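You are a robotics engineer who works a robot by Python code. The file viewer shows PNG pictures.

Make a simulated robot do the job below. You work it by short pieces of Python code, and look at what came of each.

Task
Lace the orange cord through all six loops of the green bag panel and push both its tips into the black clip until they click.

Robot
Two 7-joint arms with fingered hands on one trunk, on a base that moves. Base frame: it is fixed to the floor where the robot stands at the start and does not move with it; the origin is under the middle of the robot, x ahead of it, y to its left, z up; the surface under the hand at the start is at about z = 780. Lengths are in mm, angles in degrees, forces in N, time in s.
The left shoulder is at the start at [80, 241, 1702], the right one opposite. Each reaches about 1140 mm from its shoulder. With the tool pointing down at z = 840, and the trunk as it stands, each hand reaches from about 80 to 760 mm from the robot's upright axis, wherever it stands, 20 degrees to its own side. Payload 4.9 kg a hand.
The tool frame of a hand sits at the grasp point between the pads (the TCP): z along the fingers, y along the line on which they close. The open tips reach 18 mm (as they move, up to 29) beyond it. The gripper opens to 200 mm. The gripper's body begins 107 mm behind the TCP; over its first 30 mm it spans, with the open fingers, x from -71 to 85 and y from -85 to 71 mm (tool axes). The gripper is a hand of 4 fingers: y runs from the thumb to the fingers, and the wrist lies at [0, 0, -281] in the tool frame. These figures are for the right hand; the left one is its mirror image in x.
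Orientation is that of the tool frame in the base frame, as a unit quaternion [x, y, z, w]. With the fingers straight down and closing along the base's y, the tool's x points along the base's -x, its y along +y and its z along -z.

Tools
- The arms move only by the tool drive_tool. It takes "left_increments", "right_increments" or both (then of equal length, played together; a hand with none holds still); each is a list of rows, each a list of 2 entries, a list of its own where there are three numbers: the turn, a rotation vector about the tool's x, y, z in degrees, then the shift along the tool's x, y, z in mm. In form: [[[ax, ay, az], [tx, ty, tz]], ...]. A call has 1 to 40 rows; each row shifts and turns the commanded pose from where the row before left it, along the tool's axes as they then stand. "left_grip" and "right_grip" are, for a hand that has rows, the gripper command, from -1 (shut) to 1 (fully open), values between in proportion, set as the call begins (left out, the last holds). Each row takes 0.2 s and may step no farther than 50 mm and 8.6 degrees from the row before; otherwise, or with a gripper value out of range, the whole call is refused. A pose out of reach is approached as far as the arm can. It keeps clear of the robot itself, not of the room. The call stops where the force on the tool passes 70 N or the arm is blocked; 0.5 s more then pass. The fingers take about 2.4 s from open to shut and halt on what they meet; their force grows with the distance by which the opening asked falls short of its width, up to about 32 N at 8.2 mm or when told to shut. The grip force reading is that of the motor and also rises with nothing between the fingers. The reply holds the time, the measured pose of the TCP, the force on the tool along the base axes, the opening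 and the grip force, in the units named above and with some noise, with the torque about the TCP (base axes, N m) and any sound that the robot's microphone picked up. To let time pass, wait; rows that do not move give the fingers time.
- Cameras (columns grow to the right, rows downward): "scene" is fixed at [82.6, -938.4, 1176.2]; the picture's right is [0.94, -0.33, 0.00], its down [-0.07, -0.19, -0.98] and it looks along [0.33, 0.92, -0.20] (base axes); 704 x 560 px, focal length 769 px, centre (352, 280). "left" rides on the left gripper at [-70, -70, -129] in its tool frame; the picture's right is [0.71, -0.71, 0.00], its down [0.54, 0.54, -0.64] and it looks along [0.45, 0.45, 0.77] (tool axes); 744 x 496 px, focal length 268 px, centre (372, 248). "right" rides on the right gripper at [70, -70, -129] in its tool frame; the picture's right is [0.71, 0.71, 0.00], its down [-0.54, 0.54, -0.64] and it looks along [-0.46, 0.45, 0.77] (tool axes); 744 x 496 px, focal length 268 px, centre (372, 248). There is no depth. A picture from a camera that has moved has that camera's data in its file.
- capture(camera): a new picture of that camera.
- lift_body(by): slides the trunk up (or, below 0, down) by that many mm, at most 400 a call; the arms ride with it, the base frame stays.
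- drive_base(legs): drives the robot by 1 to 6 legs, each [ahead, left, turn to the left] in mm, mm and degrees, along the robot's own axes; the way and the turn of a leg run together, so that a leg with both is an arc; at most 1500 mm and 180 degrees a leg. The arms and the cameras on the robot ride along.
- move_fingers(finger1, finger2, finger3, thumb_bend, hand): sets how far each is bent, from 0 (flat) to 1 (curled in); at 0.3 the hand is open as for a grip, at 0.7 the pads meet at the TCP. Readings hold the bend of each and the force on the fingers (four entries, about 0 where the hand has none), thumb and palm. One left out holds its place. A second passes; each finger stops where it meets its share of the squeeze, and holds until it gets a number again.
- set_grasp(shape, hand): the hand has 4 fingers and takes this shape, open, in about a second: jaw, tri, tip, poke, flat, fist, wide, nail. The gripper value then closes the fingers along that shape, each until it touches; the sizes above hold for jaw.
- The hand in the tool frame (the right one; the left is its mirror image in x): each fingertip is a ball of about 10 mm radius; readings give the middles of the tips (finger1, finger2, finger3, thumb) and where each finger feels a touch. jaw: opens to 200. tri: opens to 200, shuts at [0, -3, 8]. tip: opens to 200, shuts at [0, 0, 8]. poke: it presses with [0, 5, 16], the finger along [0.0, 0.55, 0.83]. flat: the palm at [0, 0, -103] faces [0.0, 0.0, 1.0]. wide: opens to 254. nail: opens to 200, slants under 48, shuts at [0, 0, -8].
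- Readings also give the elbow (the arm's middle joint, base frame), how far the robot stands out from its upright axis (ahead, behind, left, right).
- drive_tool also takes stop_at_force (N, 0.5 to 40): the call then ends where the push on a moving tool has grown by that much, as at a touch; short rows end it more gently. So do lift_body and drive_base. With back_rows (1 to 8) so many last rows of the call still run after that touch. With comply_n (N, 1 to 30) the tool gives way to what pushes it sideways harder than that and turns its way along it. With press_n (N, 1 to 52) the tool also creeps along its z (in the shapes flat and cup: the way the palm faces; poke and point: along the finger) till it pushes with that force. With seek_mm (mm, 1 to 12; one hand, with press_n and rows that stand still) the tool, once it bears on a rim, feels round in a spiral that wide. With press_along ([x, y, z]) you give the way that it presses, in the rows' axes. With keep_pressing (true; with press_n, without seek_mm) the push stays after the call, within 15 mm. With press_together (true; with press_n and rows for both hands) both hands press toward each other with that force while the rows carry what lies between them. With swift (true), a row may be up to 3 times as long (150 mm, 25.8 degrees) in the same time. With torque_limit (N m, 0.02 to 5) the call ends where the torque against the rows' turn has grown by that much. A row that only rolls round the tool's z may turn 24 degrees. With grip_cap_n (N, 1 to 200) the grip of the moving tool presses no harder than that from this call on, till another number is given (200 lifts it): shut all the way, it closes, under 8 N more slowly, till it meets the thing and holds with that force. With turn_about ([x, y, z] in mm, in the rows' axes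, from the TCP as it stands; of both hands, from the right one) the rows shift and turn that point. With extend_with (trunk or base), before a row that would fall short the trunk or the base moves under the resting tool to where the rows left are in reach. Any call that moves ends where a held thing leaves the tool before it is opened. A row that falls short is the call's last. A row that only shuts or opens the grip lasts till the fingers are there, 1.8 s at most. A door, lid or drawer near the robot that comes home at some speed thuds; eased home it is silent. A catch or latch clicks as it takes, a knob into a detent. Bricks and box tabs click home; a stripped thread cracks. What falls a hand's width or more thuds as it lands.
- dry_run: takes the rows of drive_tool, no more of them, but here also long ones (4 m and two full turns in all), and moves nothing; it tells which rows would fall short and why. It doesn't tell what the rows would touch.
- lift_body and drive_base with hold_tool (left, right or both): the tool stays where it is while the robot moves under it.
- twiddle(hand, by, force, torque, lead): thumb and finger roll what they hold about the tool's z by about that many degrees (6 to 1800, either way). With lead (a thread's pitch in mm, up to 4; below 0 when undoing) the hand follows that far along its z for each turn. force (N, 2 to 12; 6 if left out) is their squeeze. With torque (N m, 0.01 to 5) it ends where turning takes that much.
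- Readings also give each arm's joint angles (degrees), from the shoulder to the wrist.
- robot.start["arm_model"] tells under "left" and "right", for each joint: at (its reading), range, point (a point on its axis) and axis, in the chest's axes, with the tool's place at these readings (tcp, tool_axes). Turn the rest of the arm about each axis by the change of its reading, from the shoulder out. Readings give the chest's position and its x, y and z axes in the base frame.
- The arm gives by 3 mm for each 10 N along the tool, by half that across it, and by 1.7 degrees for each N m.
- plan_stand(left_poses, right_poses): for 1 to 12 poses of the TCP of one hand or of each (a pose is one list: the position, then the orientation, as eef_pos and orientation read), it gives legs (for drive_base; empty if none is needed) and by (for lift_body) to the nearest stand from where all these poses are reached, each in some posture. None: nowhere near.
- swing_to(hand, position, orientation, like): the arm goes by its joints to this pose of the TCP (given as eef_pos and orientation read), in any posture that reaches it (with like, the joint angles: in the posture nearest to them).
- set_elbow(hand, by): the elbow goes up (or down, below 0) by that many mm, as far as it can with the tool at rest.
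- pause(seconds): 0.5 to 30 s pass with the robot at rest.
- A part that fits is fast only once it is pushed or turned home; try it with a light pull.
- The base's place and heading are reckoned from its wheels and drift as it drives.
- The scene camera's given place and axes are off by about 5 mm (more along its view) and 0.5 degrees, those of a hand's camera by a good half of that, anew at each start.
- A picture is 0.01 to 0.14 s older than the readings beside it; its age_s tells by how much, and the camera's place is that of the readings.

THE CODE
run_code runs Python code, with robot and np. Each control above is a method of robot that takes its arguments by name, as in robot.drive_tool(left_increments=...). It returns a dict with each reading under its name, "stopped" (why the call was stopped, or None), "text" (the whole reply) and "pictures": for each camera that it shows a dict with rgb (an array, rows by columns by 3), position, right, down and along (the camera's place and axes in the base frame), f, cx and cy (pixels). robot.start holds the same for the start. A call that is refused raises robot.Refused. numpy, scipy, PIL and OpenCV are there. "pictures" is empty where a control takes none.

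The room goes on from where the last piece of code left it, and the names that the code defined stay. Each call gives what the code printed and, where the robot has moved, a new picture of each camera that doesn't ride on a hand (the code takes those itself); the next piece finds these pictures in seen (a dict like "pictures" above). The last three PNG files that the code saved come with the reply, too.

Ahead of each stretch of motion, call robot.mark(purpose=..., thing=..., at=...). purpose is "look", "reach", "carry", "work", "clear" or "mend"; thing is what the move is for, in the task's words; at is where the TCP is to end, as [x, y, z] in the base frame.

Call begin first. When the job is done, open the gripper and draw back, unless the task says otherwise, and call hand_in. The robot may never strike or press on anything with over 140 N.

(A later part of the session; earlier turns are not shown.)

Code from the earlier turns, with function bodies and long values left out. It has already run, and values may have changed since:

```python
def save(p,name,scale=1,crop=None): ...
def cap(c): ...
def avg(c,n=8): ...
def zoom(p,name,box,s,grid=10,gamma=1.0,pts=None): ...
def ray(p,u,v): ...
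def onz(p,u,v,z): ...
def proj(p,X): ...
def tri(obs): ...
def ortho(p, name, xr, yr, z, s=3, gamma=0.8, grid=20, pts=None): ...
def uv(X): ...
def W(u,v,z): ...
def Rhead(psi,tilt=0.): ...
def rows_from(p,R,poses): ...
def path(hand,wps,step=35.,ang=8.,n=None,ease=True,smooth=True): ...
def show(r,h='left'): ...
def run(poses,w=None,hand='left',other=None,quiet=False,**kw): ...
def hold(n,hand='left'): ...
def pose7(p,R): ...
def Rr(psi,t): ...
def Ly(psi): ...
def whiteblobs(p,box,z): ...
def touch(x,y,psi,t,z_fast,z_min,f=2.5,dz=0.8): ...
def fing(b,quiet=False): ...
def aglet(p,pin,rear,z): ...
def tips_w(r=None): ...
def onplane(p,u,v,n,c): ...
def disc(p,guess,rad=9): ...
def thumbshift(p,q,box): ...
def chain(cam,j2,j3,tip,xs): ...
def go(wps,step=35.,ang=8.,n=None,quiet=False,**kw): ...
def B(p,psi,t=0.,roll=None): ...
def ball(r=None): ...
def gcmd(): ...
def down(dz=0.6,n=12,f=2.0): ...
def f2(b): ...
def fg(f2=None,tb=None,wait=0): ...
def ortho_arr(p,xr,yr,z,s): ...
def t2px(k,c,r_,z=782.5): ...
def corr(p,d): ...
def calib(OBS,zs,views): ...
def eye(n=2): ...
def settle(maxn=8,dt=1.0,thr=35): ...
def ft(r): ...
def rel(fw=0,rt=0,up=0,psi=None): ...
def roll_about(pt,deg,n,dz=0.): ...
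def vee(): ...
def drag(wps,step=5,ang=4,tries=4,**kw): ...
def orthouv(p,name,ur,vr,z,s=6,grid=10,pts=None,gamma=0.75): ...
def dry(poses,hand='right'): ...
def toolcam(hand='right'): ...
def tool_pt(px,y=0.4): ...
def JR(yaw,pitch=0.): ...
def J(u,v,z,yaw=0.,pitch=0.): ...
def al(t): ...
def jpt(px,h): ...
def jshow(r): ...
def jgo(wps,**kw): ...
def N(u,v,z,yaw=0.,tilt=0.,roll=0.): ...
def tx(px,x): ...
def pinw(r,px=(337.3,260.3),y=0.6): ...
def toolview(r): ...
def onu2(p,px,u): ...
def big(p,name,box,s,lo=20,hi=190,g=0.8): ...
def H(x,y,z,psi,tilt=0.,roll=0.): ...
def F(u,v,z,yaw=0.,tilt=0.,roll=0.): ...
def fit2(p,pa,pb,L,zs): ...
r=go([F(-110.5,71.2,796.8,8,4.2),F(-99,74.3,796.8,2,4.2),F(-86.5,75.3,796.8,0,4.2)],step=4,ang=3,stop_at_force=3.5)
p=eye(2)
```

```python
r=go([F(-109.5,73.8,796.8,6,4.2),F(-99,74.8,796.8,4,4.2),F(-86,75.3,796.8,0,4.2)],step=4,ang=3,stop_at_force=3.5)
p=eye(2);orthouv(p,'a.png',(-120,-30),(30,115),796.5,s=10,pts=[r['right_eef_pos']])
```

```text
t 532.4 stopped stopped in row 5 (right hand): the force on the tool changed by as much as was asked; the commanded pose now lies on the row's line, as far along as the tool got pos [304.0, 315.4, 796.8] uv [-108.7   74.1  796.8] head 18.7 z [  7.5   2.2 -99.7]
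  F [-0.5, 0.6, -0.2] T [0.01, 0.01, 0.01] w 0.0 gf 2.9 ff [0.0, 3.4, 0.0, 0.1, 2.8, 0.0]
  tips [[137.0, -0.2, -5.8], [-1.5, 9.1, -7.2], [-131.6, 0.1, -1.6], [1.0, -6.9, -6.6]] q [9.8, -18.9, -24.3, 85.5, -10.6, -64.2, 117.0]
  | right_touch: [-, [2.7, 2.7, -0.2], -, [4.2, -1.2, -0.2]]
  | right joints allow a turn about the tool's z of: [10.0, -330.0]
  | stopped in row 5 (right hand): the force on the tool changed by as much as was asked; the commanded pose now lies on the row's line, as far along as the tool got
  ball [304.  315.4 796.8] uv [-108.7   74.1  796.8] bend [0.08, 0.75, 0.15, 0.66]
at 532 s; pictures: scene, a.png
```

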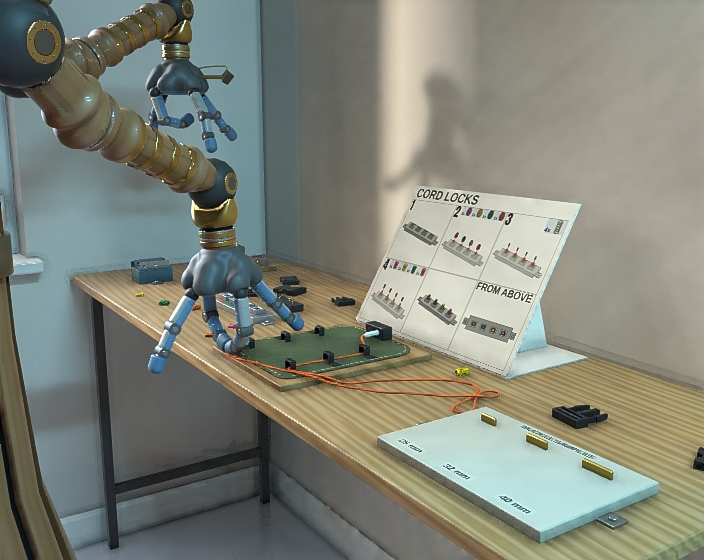

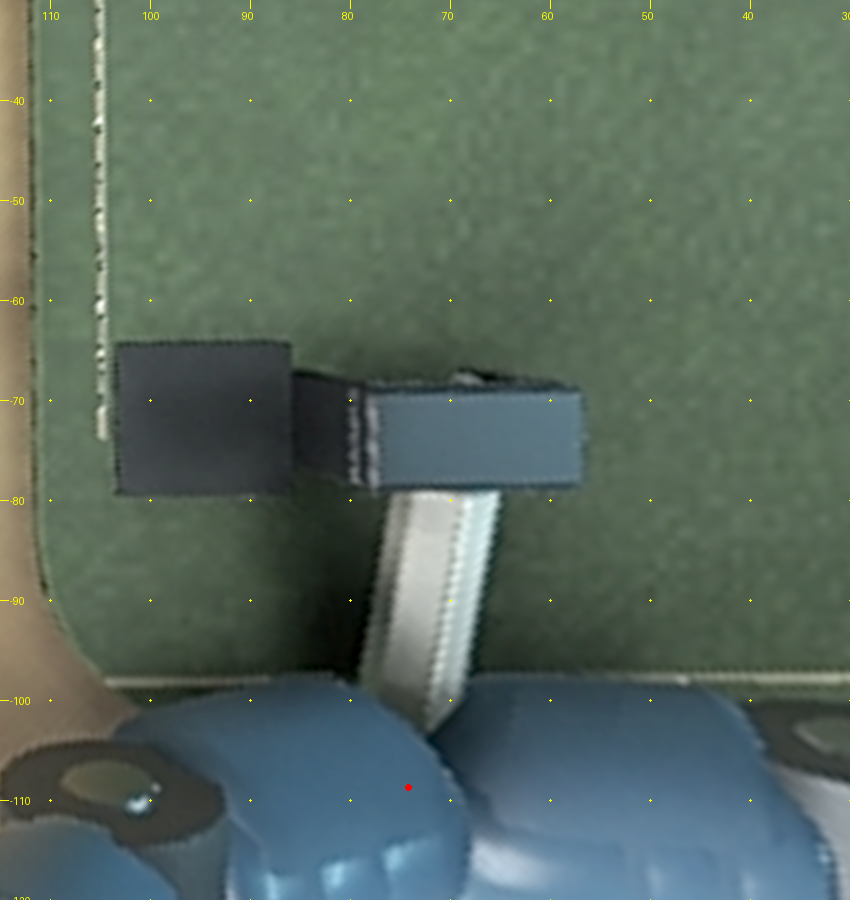

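```python
robot.mark(purpose='mend',thing='second tip at the first left loop',at=W(-114,75,797).tolist())
r=go([F(-113,74.8,797,6,4.5),F(-114.5,75.5,797,10,4.5)],step=3,ang=3)
p=eye(2);orthouv(p,'a.png',(-120,-30),(30,115),796.5,s=10,pts=[r['right_eef_pos']]);zoom(p,'b.png',(350,170,450,260),10,gamma=0.7)
s=avg('scene',6);zoom(s,'c.png',(200,320,280,380),14,gamma=0.8)
```

```text
t 533.5 stopped None pos [296.5, 314.7, 798.1] uv [-116.2   75.3  798.1] head 24.1 z [  7.2   2.6 -99.7]
  F [0.8, -0.7, 0.8] T [0.01, -0.02, 0.03] w 0.0 gf 2.7 ff [0.1, 3.5, 0.0, 0.1, 2.7, 0.0]
  tips [[137.0, -0.2, -5.8], [-0.8, 9.1, -6.4], [-131.6, 0.1, -1.6], [1.0, -6.9, -6.6]] q [8.3, -19.3, -23.6, 85.9, -10.3, -64.3, 112.4]
  | right_touch: [-, [3.3, 2.5, 0.3], -, [4.1, -0.3, 0.3]]
  | right joints allow a turn about the tool's z of: [10.0, -330.0]
  ball [296.5 314.7 798.1] uv [-116.2   75.3  798.1] bend [0.08, 0.75, 0.15, 0.66]
at 533 s; pictures: scene, a.png, b.png, c.png
```

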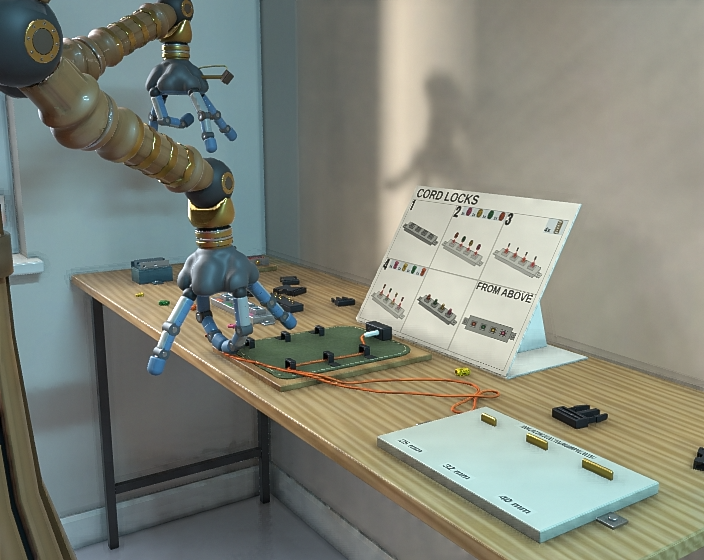

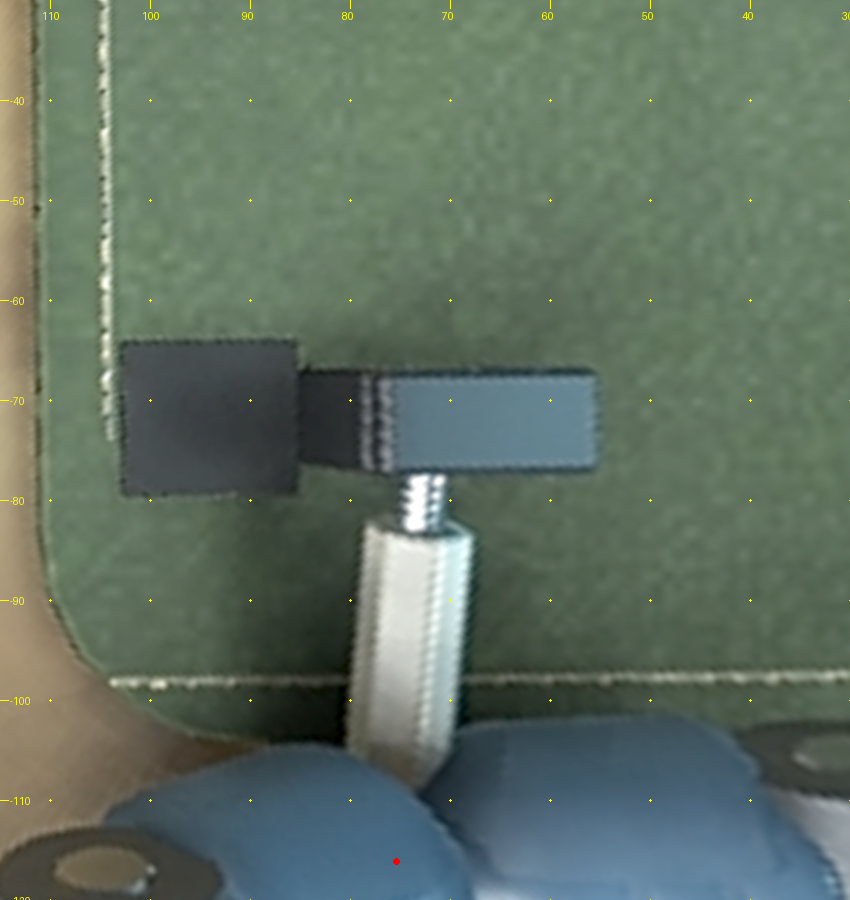

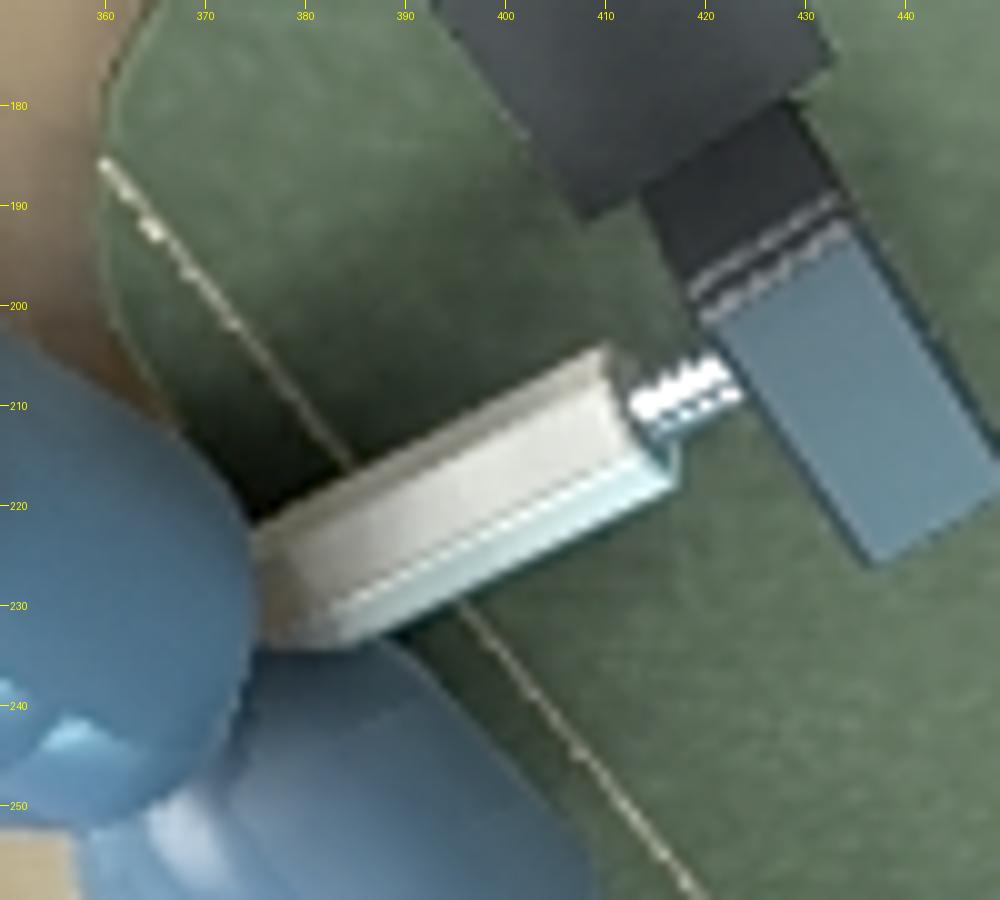

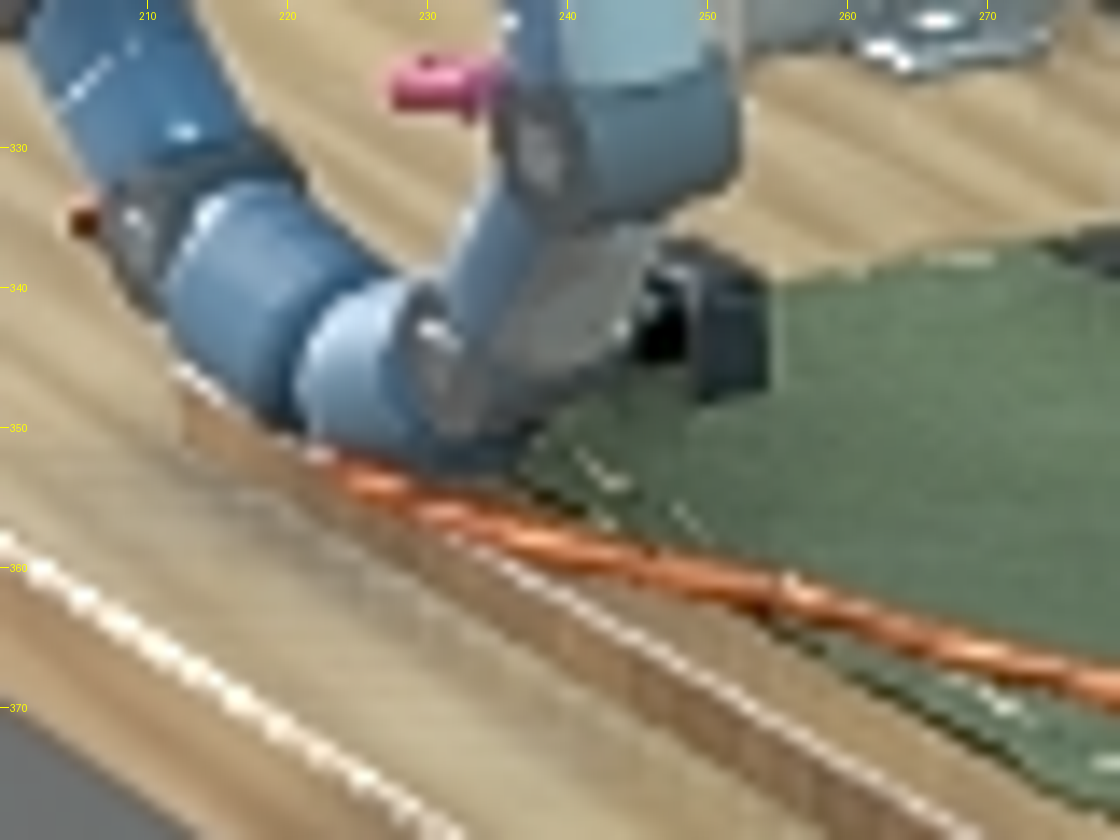

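```python
zoom(p,'b.png',(365,195,435,245),15,gamma=0.9,grid=5)
for y in [-1,1,3,5,7]: print(y,tool_pt((413.3,210.7),y),'| before',tool_pt((408,199.5),y),'| taper',tool_pt((380.5,228),y))
s=avg('scene',16);big(s,'c.png',(232,330,262,354),32,lo=0,hi=200)
for z in [794,796.5,800,803]: print(z,proj(s,W(-80,73,z)),proj(s,W(-77,65,792.5)),proj(s,W(-77,64,806.5)))
```

```text
-1 [ 34.5  -1.  -11.1] | before [33. -1.  2.] | taper [12.  -1.  -3.9]
1 [33.5  1.  -7.7] | before [31.9  1.   5.9] | taper [10.3  1.  -0.2]
3 [32.4  3.  -4.2] | before [30.7  3.   9.7] | taper [8.5 3.  3.4]
5 [31.3  5.  -0.8] | before [29.6  5.  13.5] | taper [6.8 5.  7.1]
7 [30.3  7.   2.7] | before [28.5  7.  17.4] | taper [ 5.1  7.  10.7]
794 [245.7 349.9] [249.3 351.6] [249.4 343.8]
796.5 [245.6 348.5] [249.3 351.6] [249.4 343.8]
800 [245.6 346.5] [249.3 351.6] [249.4 343.8]
803 [245.5 344.8] [249.3 351.6] [249.4 343.8]
at 533 s; pictures: b.png, c.png
```

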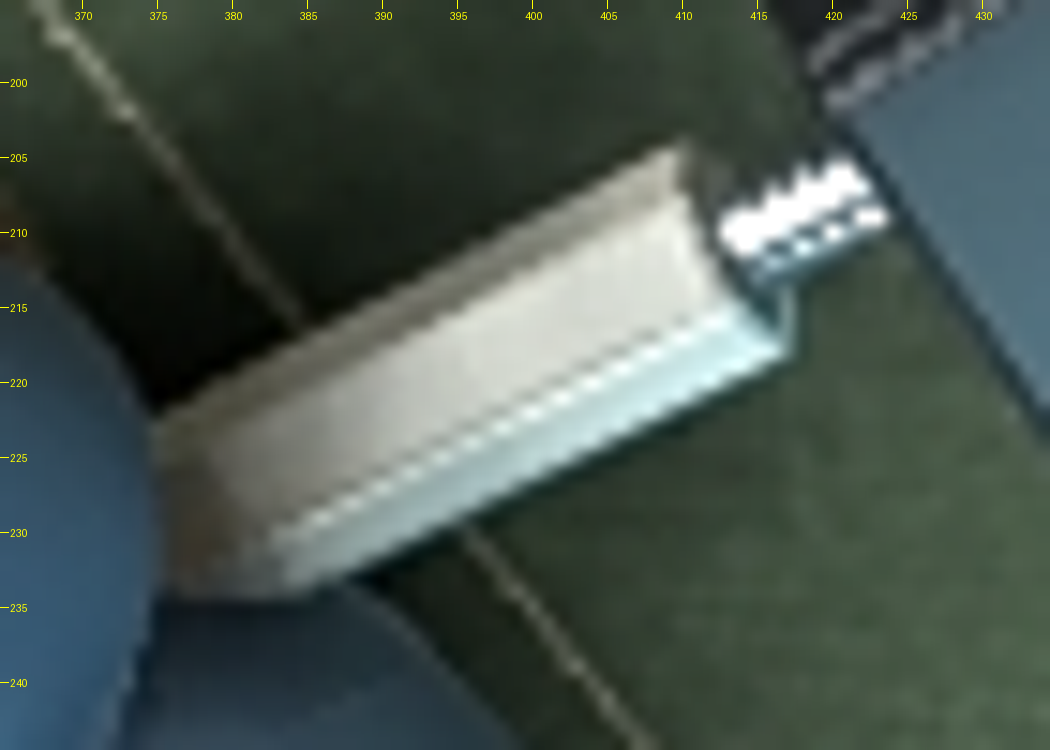

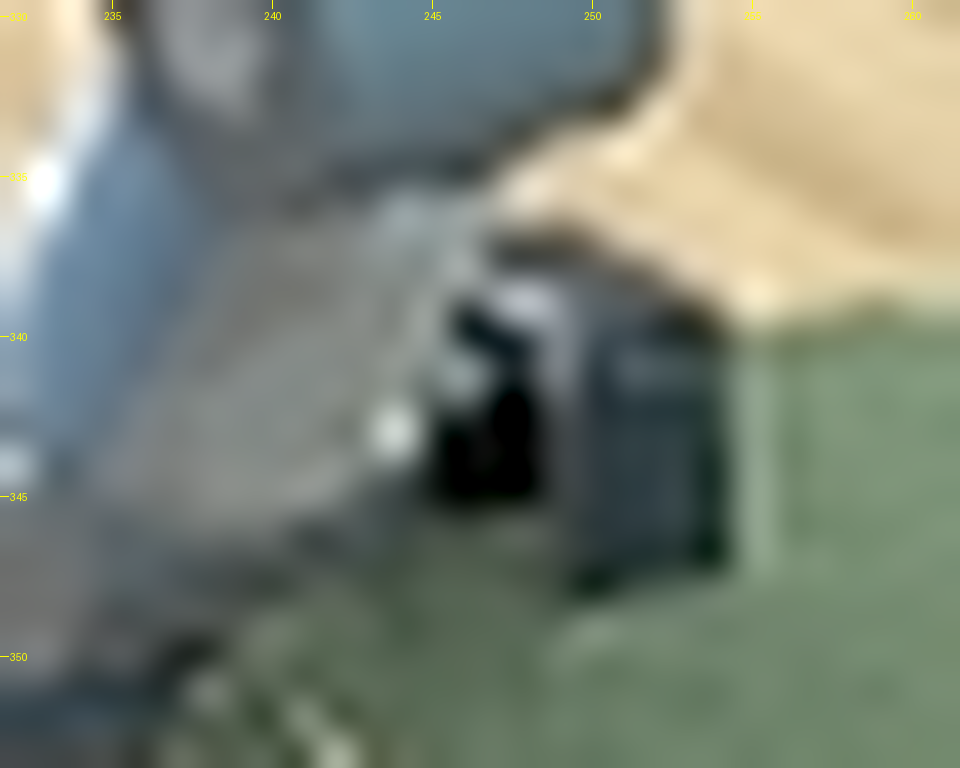

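```python
r=go([F(-111,74,797,6,4),F(-111,74,803,6,3.5)],step=2.5,ang=3,quiet=True);print(r['right_finger forces'],r['right_force'])
p=eye(1);zoom(p,'a.png',(350,170,450,260),10,gamma=0.7)
r=go([F(-111.5,74,797,5,3.5)],step=2.5,ang=3)
p=eye(2);zoom(p,'b.png',(350,170,450,260),10,gamma=0.7)
s=avg('scene',16);big(s,'c.png',(232,330,262,354),32,lo=0,hi=200)
```

```text
ball [301.1 314.2 802.5] uv [-111.8   73.7  802.5] bend [0.08, 0.75, 0.15, 0.66]
[0.0, 4.9, 0.0, 0.0, 3.7, 0.1] [-0.9, 0.0, -0.7]
t 535.7 stopped None pos [300.6, 316.5, 796.8] uv [-111.8   76.   796.8] head 18.9 z [  6.2   1.8 -99.8]
  F [-0.1, -0.1, 0.2] T [0.03, 0.0, 0.01] w 0.0 gf 2.6 ff [0.1, 3.6, 0.1, 0.0, 2.4, 0.0]
  tips [[137.0, -0.2, -5.8], [-0.8, 9.1, -6.4], [-131.6, 0.1, -1.6], [1.0, -6.9, -6.6]] q [9.9, -18.8, -24.5, 85.4, -10.3, -65.1, 116.6]
  | right_touch: [-, [3.1, 3.2, 0.0], -, [4.1, -1.4, -0.1]]
  | right joints allow a turn about the tool's z of: [10.0, -330.0]
  ball [300.6 316.5 796.8] uv [-111.8   76.   796.8] bend [0.08, 0.75, 0.15, 0.66]
at 536 s; pictures: scene, a.png, b.png, c.png
```

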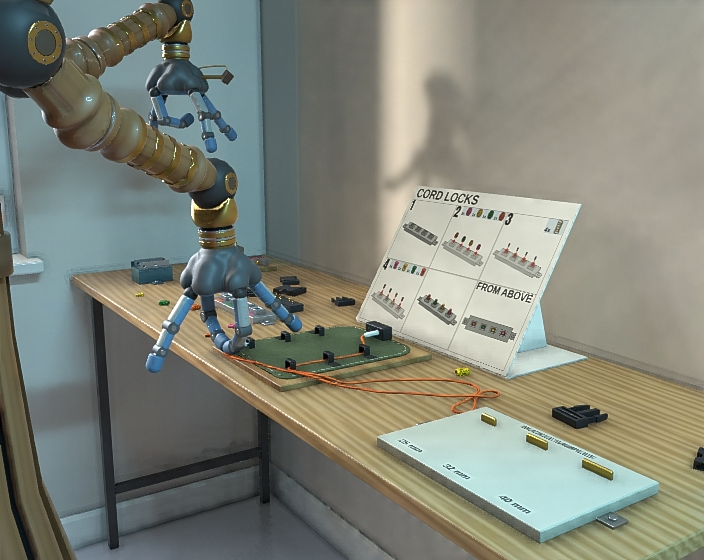

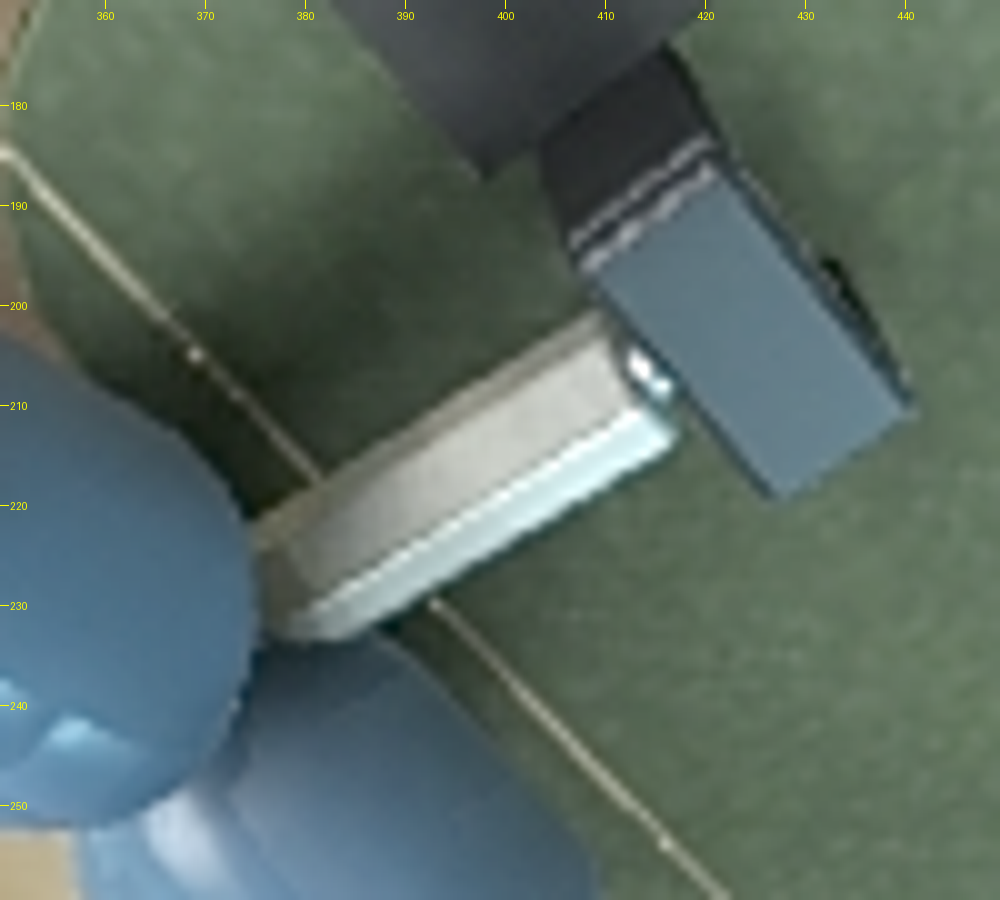

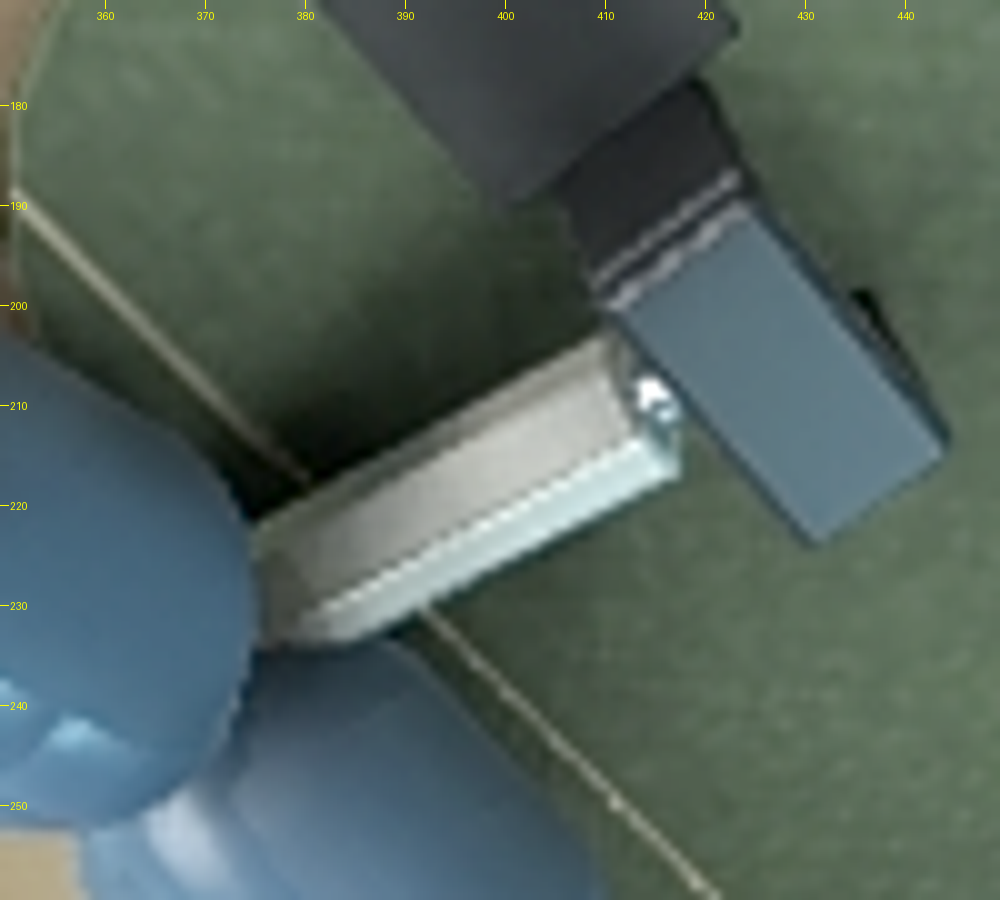

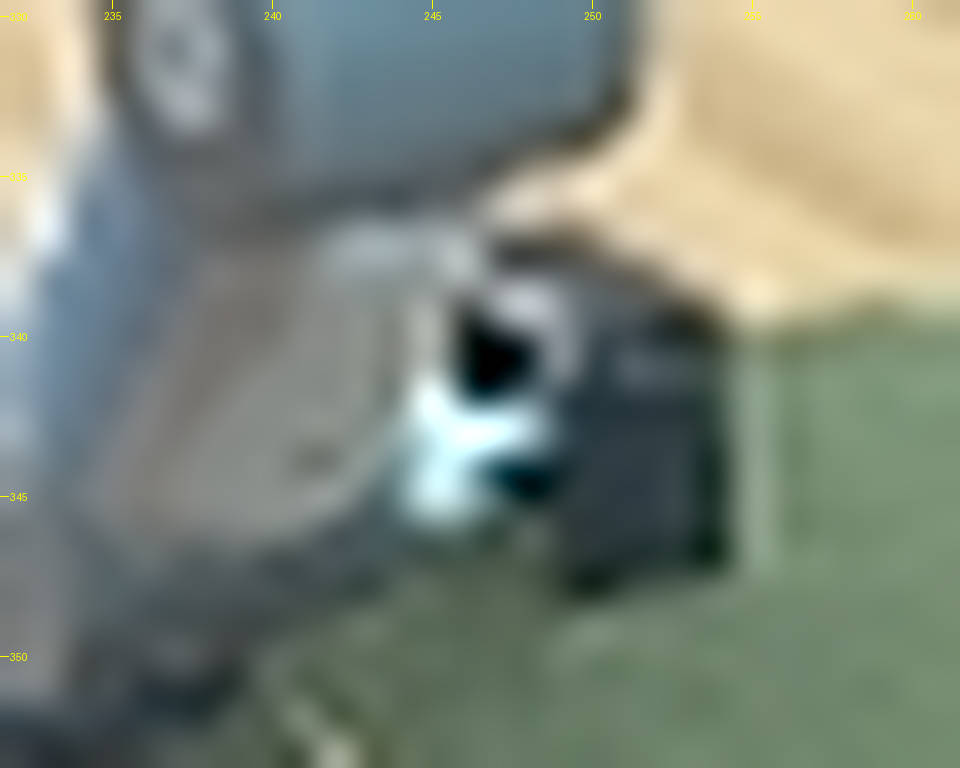

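```python
robot.mark(purpose='work',thing='second tip through the first left loop',at=W(-87,74.5,796).tolist())
r=go([F(-111,73.6,794.8,5,2.8),F(-104,74,795.3,4,3),F(-97,74.5,796.2,2,3.3),F(-86,75,796.4,0,3.5)],step=3,ang=3,stop_at_force=3.5)
p=eye(2);orthouv(p,'a.png',(-120,-30),(30,115),796.5,s=10,pts=[r['right_eef_pos']])
s=avg('scene',8);big(s,'c.png',(232,326,272,358),24,lo=0,hi=200)
```

```text
t 536.9 stopped stopped in row 3 (right hand): the force on the tool changed by as much as was asked; the commanded pose now lies on the row's line, as far along as the tool got pos [301.0, 314.9, 794.5] uv [-111.8   74.4  794.5] head 18.6 z [  4.6   1.4 -99.9]
  F [-1.2, -0.1, 1.1] T [-0.01, -0.01, -0.02] w 0.0 gf 3.4 ff [0.0, 3.9, 0.0, 0.1, 3.1, 0.1]
  tips [[137.0, -0.2, -5.8], [-2.6, 8.0, -6.7], [-131.6, 0.1, -1.6], [1.0, -6.9, -6.6]] q [10.2, -18.1, -24.5, 84.8, -9.5, -65.8, 116.6]
  | right_touch: [-, [2.9, 5.4, -0.4], -, [2.8, 0.4, -0.6]]
  | right joints allow a turn about the tool's z of: [10.0, -310.0]
  | stopped in row 3 (right hand): the force on the tool changed by as much as was asked; the commanded pose now lies on the row's line, as far along as the tool got
  ball [301.  314.9 794.5] uv [-111.8   74.4  794.5] bend [0.08, 0.75, 0.15, 0.66]
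at 537 s; pictures: scene, a.png, c.png
```

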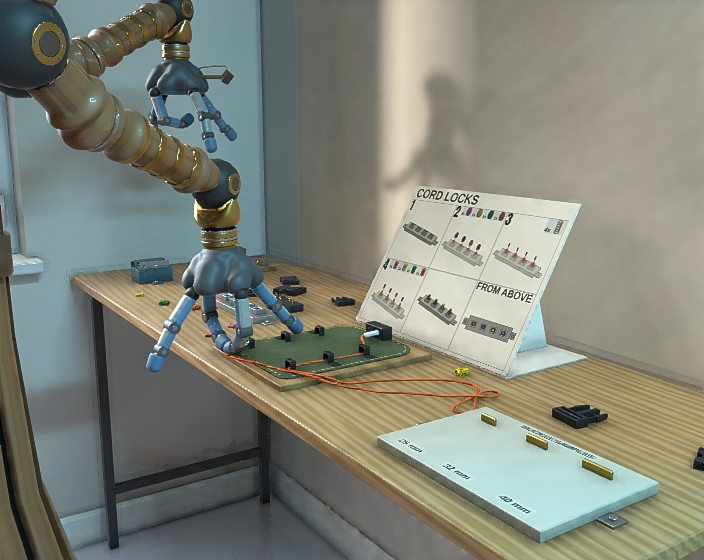

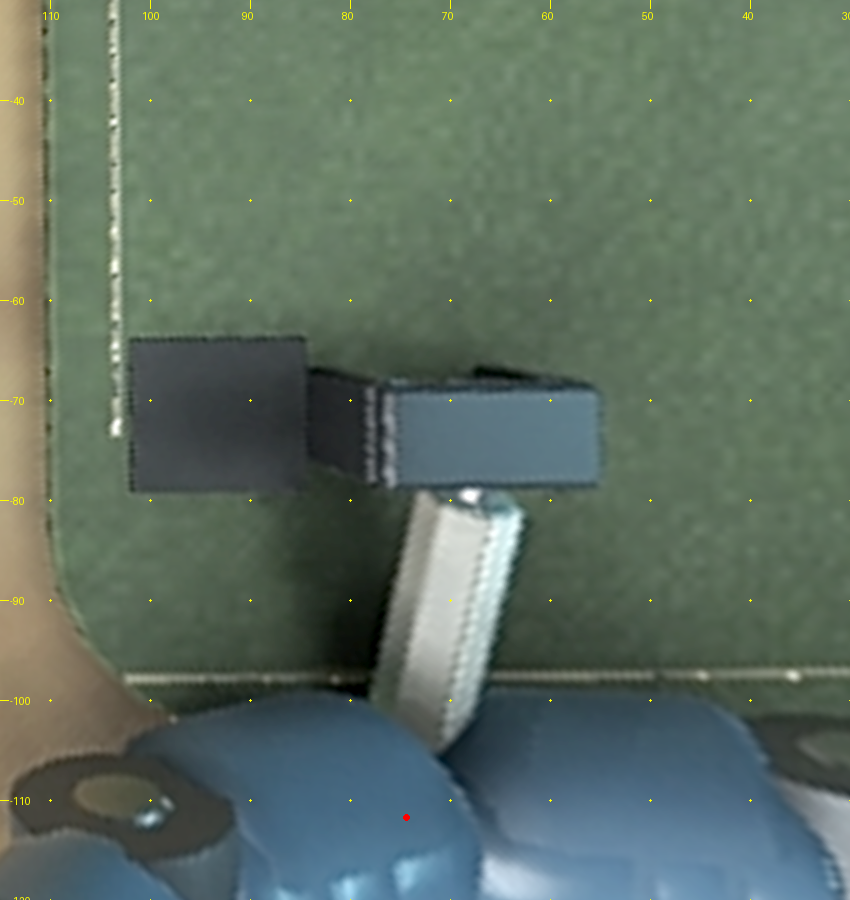

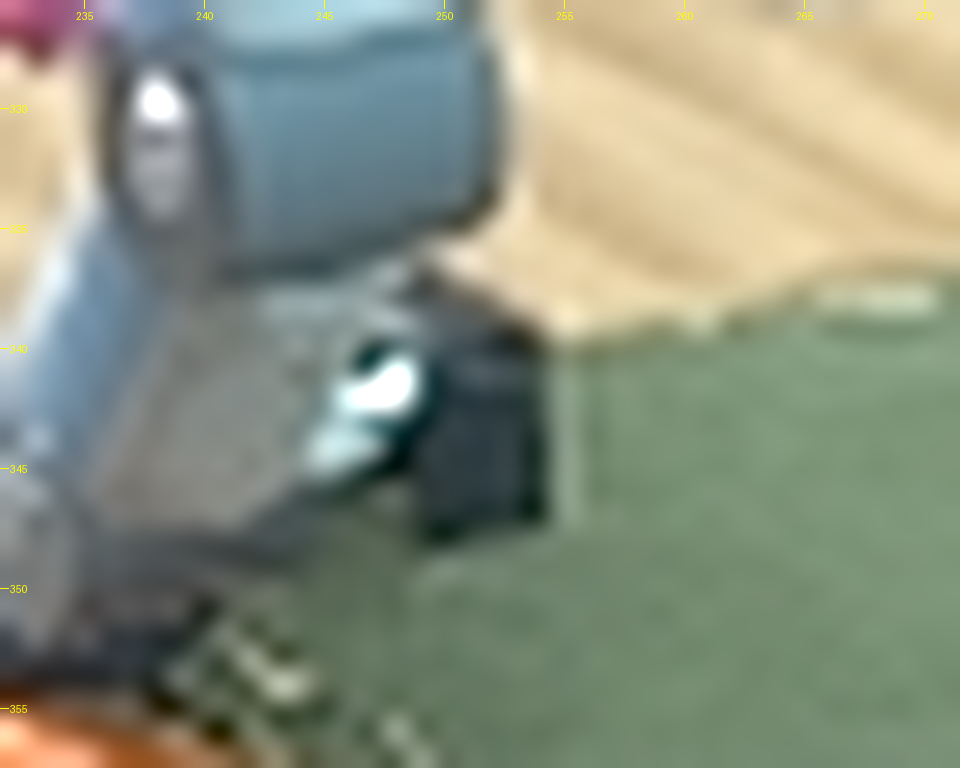

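```python
robot.mark(purpose='mend',thing='second tip at the first left loop',at=W(-112,74,798).tolist())
r=go([F(-112.5,74,798,6,3),F(-111.5,74,807.5,6,3)],step=2.5,ang=3,quiet=True);print(r['right_finger forces'],r['right_force'])
p=eye(1);zoom(p,'a.png',(350,170,450,260),10,gamma=0.7)
r=go([F(-112,74,798.6,5,2.8)],step=2.5,ang=3)
p=eye(2);orthouv(p,'b.png',(-120,-30),(30,115),797.5,s=10,pts=[r['right_eef_pos']])
s=avg('scene',16);big(s,'c.png',(232,330,262,354),32,lo=0,hi=200)
```

```text
ball [301.6 315.3 806.9] uv [-111.1   74.6  806.9] bend [0.08, 0.74, 0.15, 0.66]
[0.0, 5.5, 0.0, 0.0, 2.9, 0.0] [0.0, 0.0, -0.3]
t 540.1 stopped None pos [302.9, 313.5, 799.2] uv [-110.3   72.6  799.2] head 18.9 z [  4.8   1.8 -99.9]
  F [0.3, -0.5, 0.4] T [0.02, 0.03, -0.01] w 0.0 gf 3.5 ff [0.0, 3.5, 0.0, 0.1, 2.0, 0.0]
  tips [[137.0, -0.2, -5.8], [-0.7, 10.0, -6.8], [-131.6, 0.1, -1.6], [1.0, -6.9, -6.6]] q [10.1, -18.6, -24.3, 85.7, -9.4, -66.1, 115.9]
  | right_touch: [-, [1.9, 3.0, -0.6], -, [5.0, -0.3, -0.3]]
  | right joints allow a turn about the tool's z of: [10.0, -310.0]
  ball [302.9 313.5 799.2] uv [-110.3   72.6  799.2] bend [0.08, 0.74, 0.15, 0.66]
at 540 s; pictures: scene, a.png, b.png, c.png
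```

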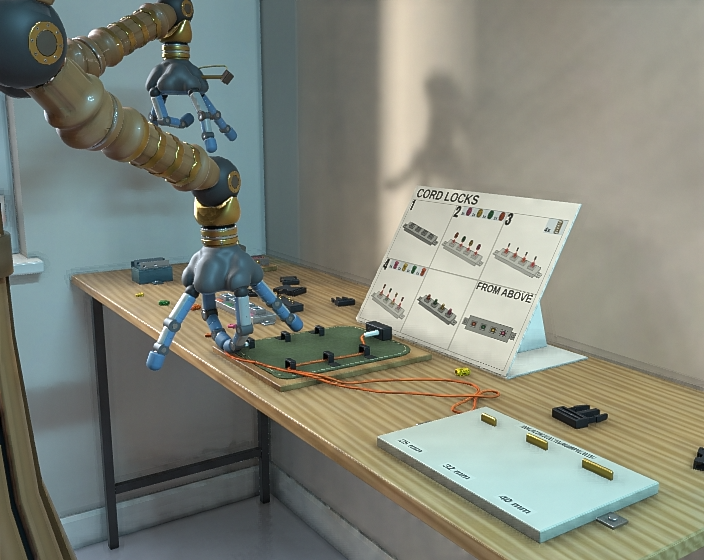

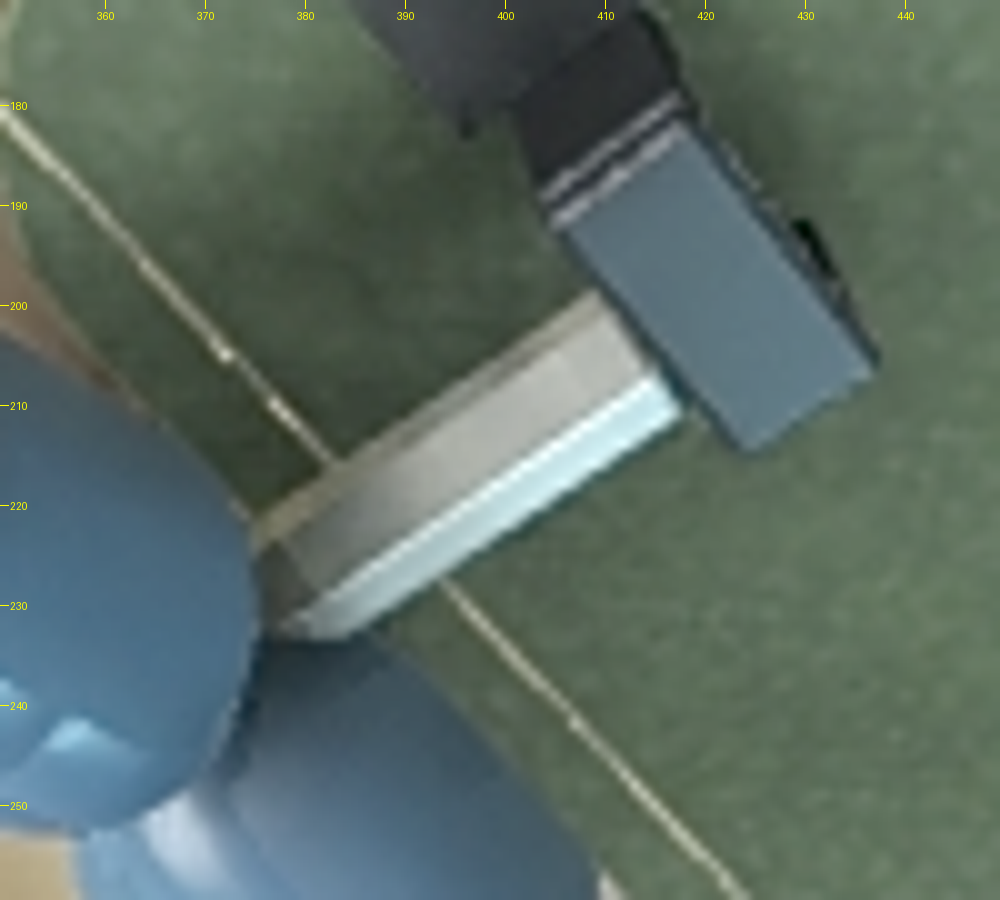

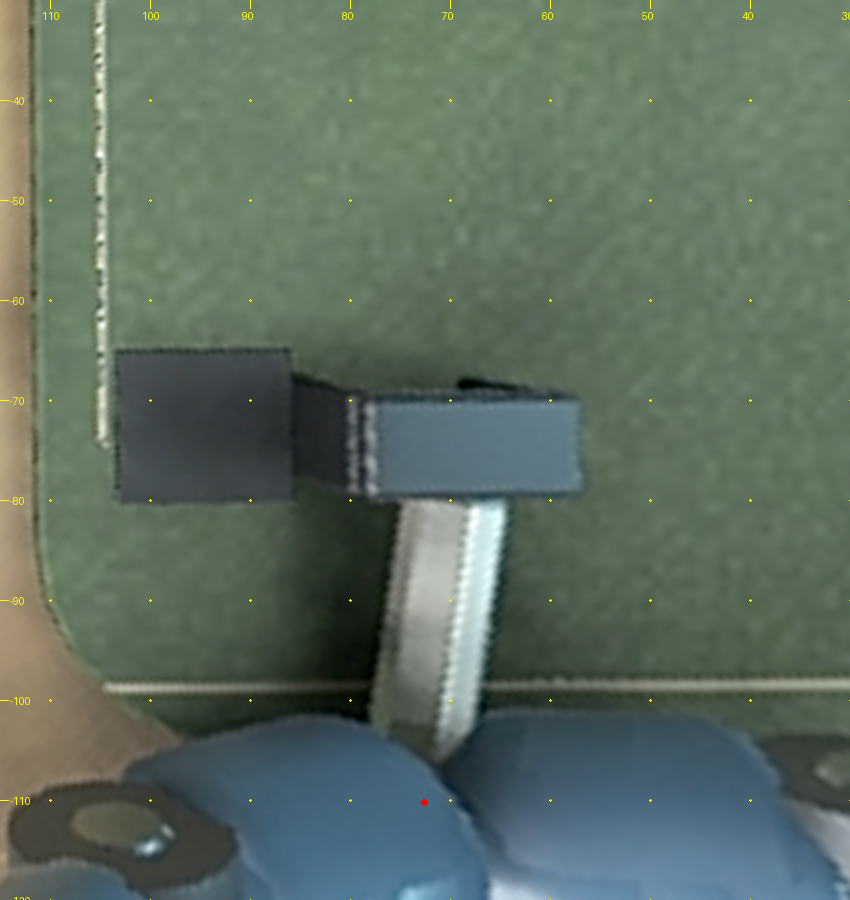

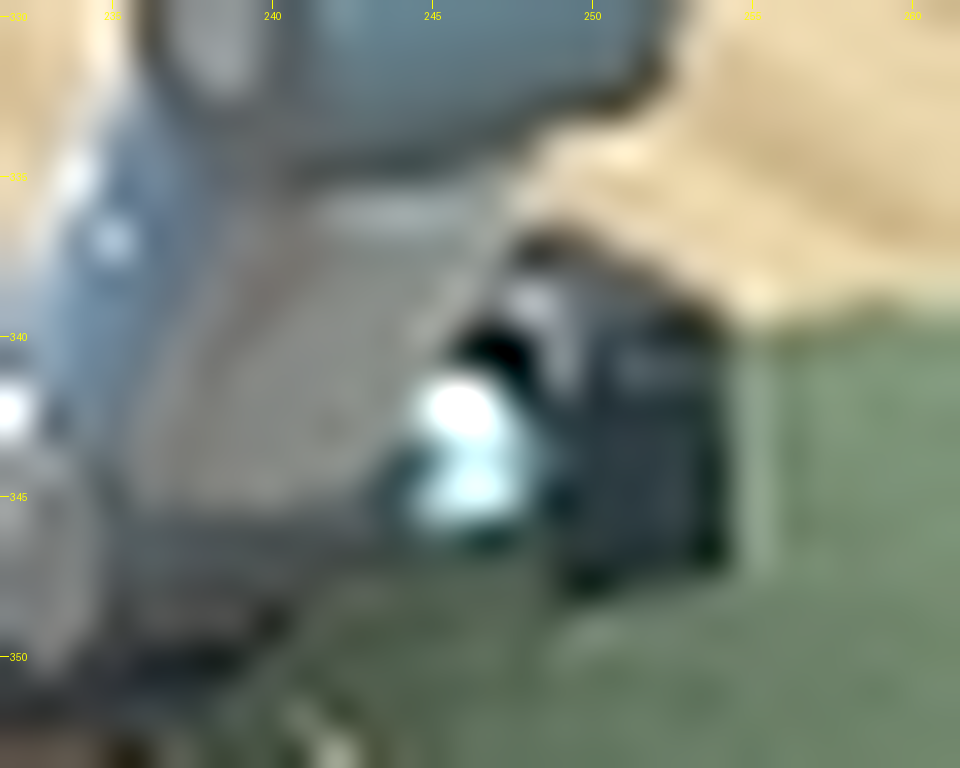

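```python
r=go([F(-113.5,74.5,798.2,6,2.8),F(-113.5,76,797.3,9,2.8)],step=2.5,ang=2)
p=eye(2);orthouv(p,'b.png',(-120,-30),(30,115),797.5,s=10,pts=[r['right_eef_pos']])
s=avg('scene',16);big(s,'c.png',(232,330,262,354),32,lo=0,hi=200)
```

```text
t 541.1 stopped None pos [300.2, 315.8, 797.9] uv [-112.3   75.5  797.9] head 22.8 z [  4.6   1.5 -99.9]
  F [0.1, 0.3, 0.2] T [0.0, -0.03, 0.03] w 0.0 gf 3.1 ff [0.0, 3.4, 0.0, 0.1, 2.1, 0.1]
  tips [[137.0, -0.2, -5.8], [-0.7, 10.0, -6.8], [-131.6, 0.1, -1.6], [1.0, -6.9, -6.6]] q [9.1, -18.3, -24.0, 85.4, -9.2, -66.1, 112.5]
  | right_touch: [-, [2.9, 3.4, -0.7], -, [5.3, -0.9, 0.3]]
  | right joints allow a turn about the tool's z of: [20.0, -310.0]
  ball [300.2 315.8 797.9] uv [-112.3   75.5  797.9] bend [0.08, 0.74, 0.15, 0.66]
at 541 s; pictures: scene, b.png, c.png
```

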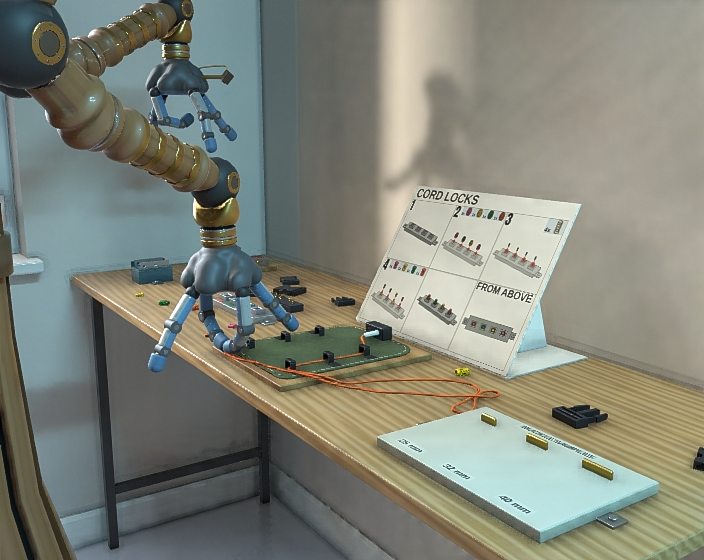

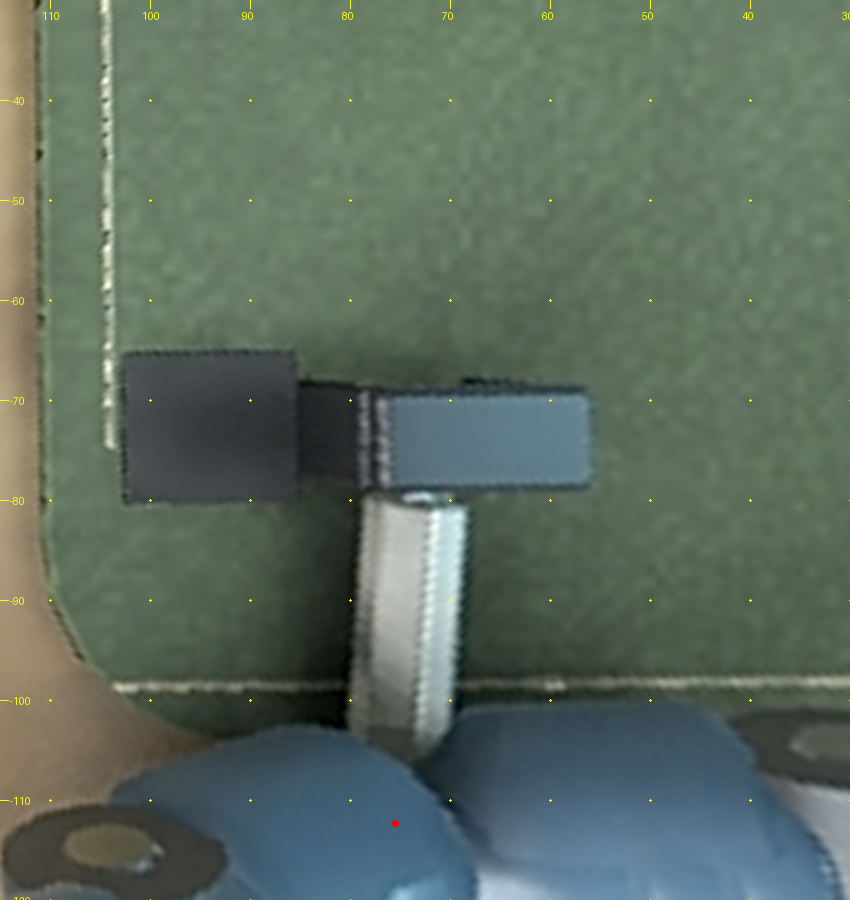

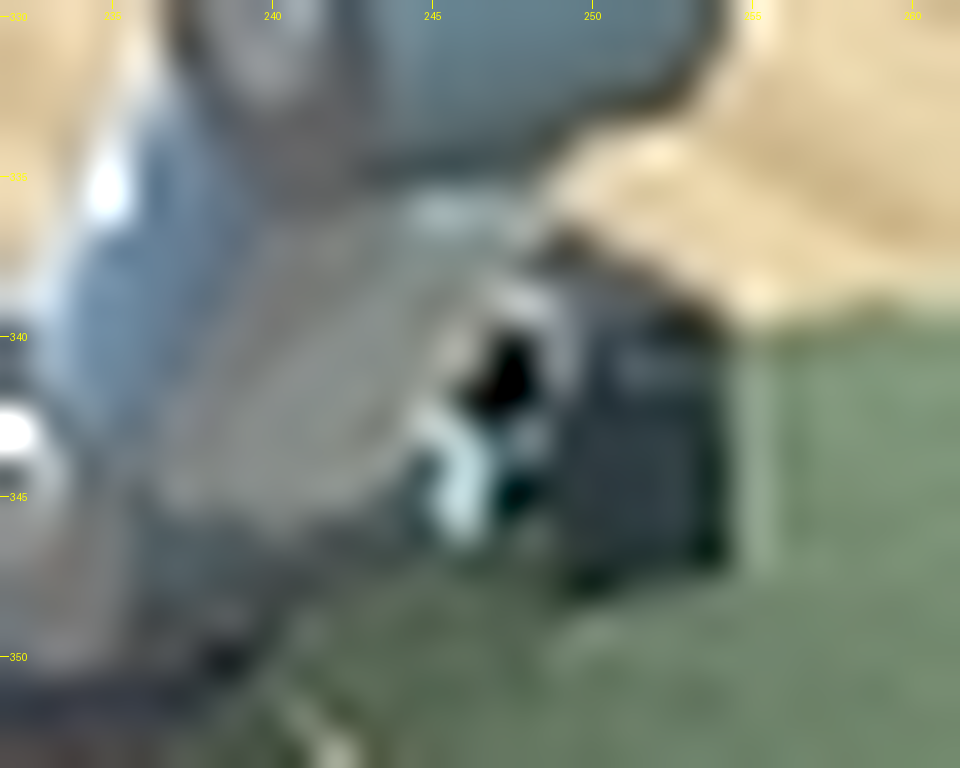

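```python
robot.mark(purpose='work',thing='second tip through the first left loop',at=W(-87,75,797.3).tolist())
r=go([F(-103,76,797.3,9,2.8),F(-95,76,797.3,5,3),F(-86,75.5,797.3,1,3.2)],step=3,ang=2,stop_at_force=3.5)
p=eye(2);orthouv(p,'a.png',(-120,-30),(30,115),796.5,s=10,pts=[r['right_eef_pos']])
s=avg('scene',8);big(s,'c.png',(225,322,275,362),20,lo=0,hi=200)
```

```text
t 543.6 stopped None pos [326.0, 321.7, 798.2] uv [-85.9  74.8 798.2] head 15.3 z [  5.    1.7 -99.9]
  F [-0.1, 0.0, -0.8] T [0.01, 0.03, 0.0] w 0.0 gf 2.6 ff [0.1, 3.5, 0.1, 0.0, 2.6, 0.0]
  tips [[137.0, -0.2, -5.8], [-0.7, 10.0, -6.8], [-131.6, 0.1, -1.6], [1.0, -6.9, -6.6]] q [11.4, -15.8, -25.2, 83.7, -8.6, -66.7, 119.1]
  | right_touch: [-, [3.1, 3.1, 1.6], -, [5.6, -1.0, -1.6]]
  | right joints allow a turn about the tool's z of: [30.0, -310.0]
  ball [326.  321.7 798.2] uv [-85.9  74.8 798.2] bend [0.08, 0.74, 0.15, 0.66]
at 544 s; pictures: scene, a.png, c.png
```

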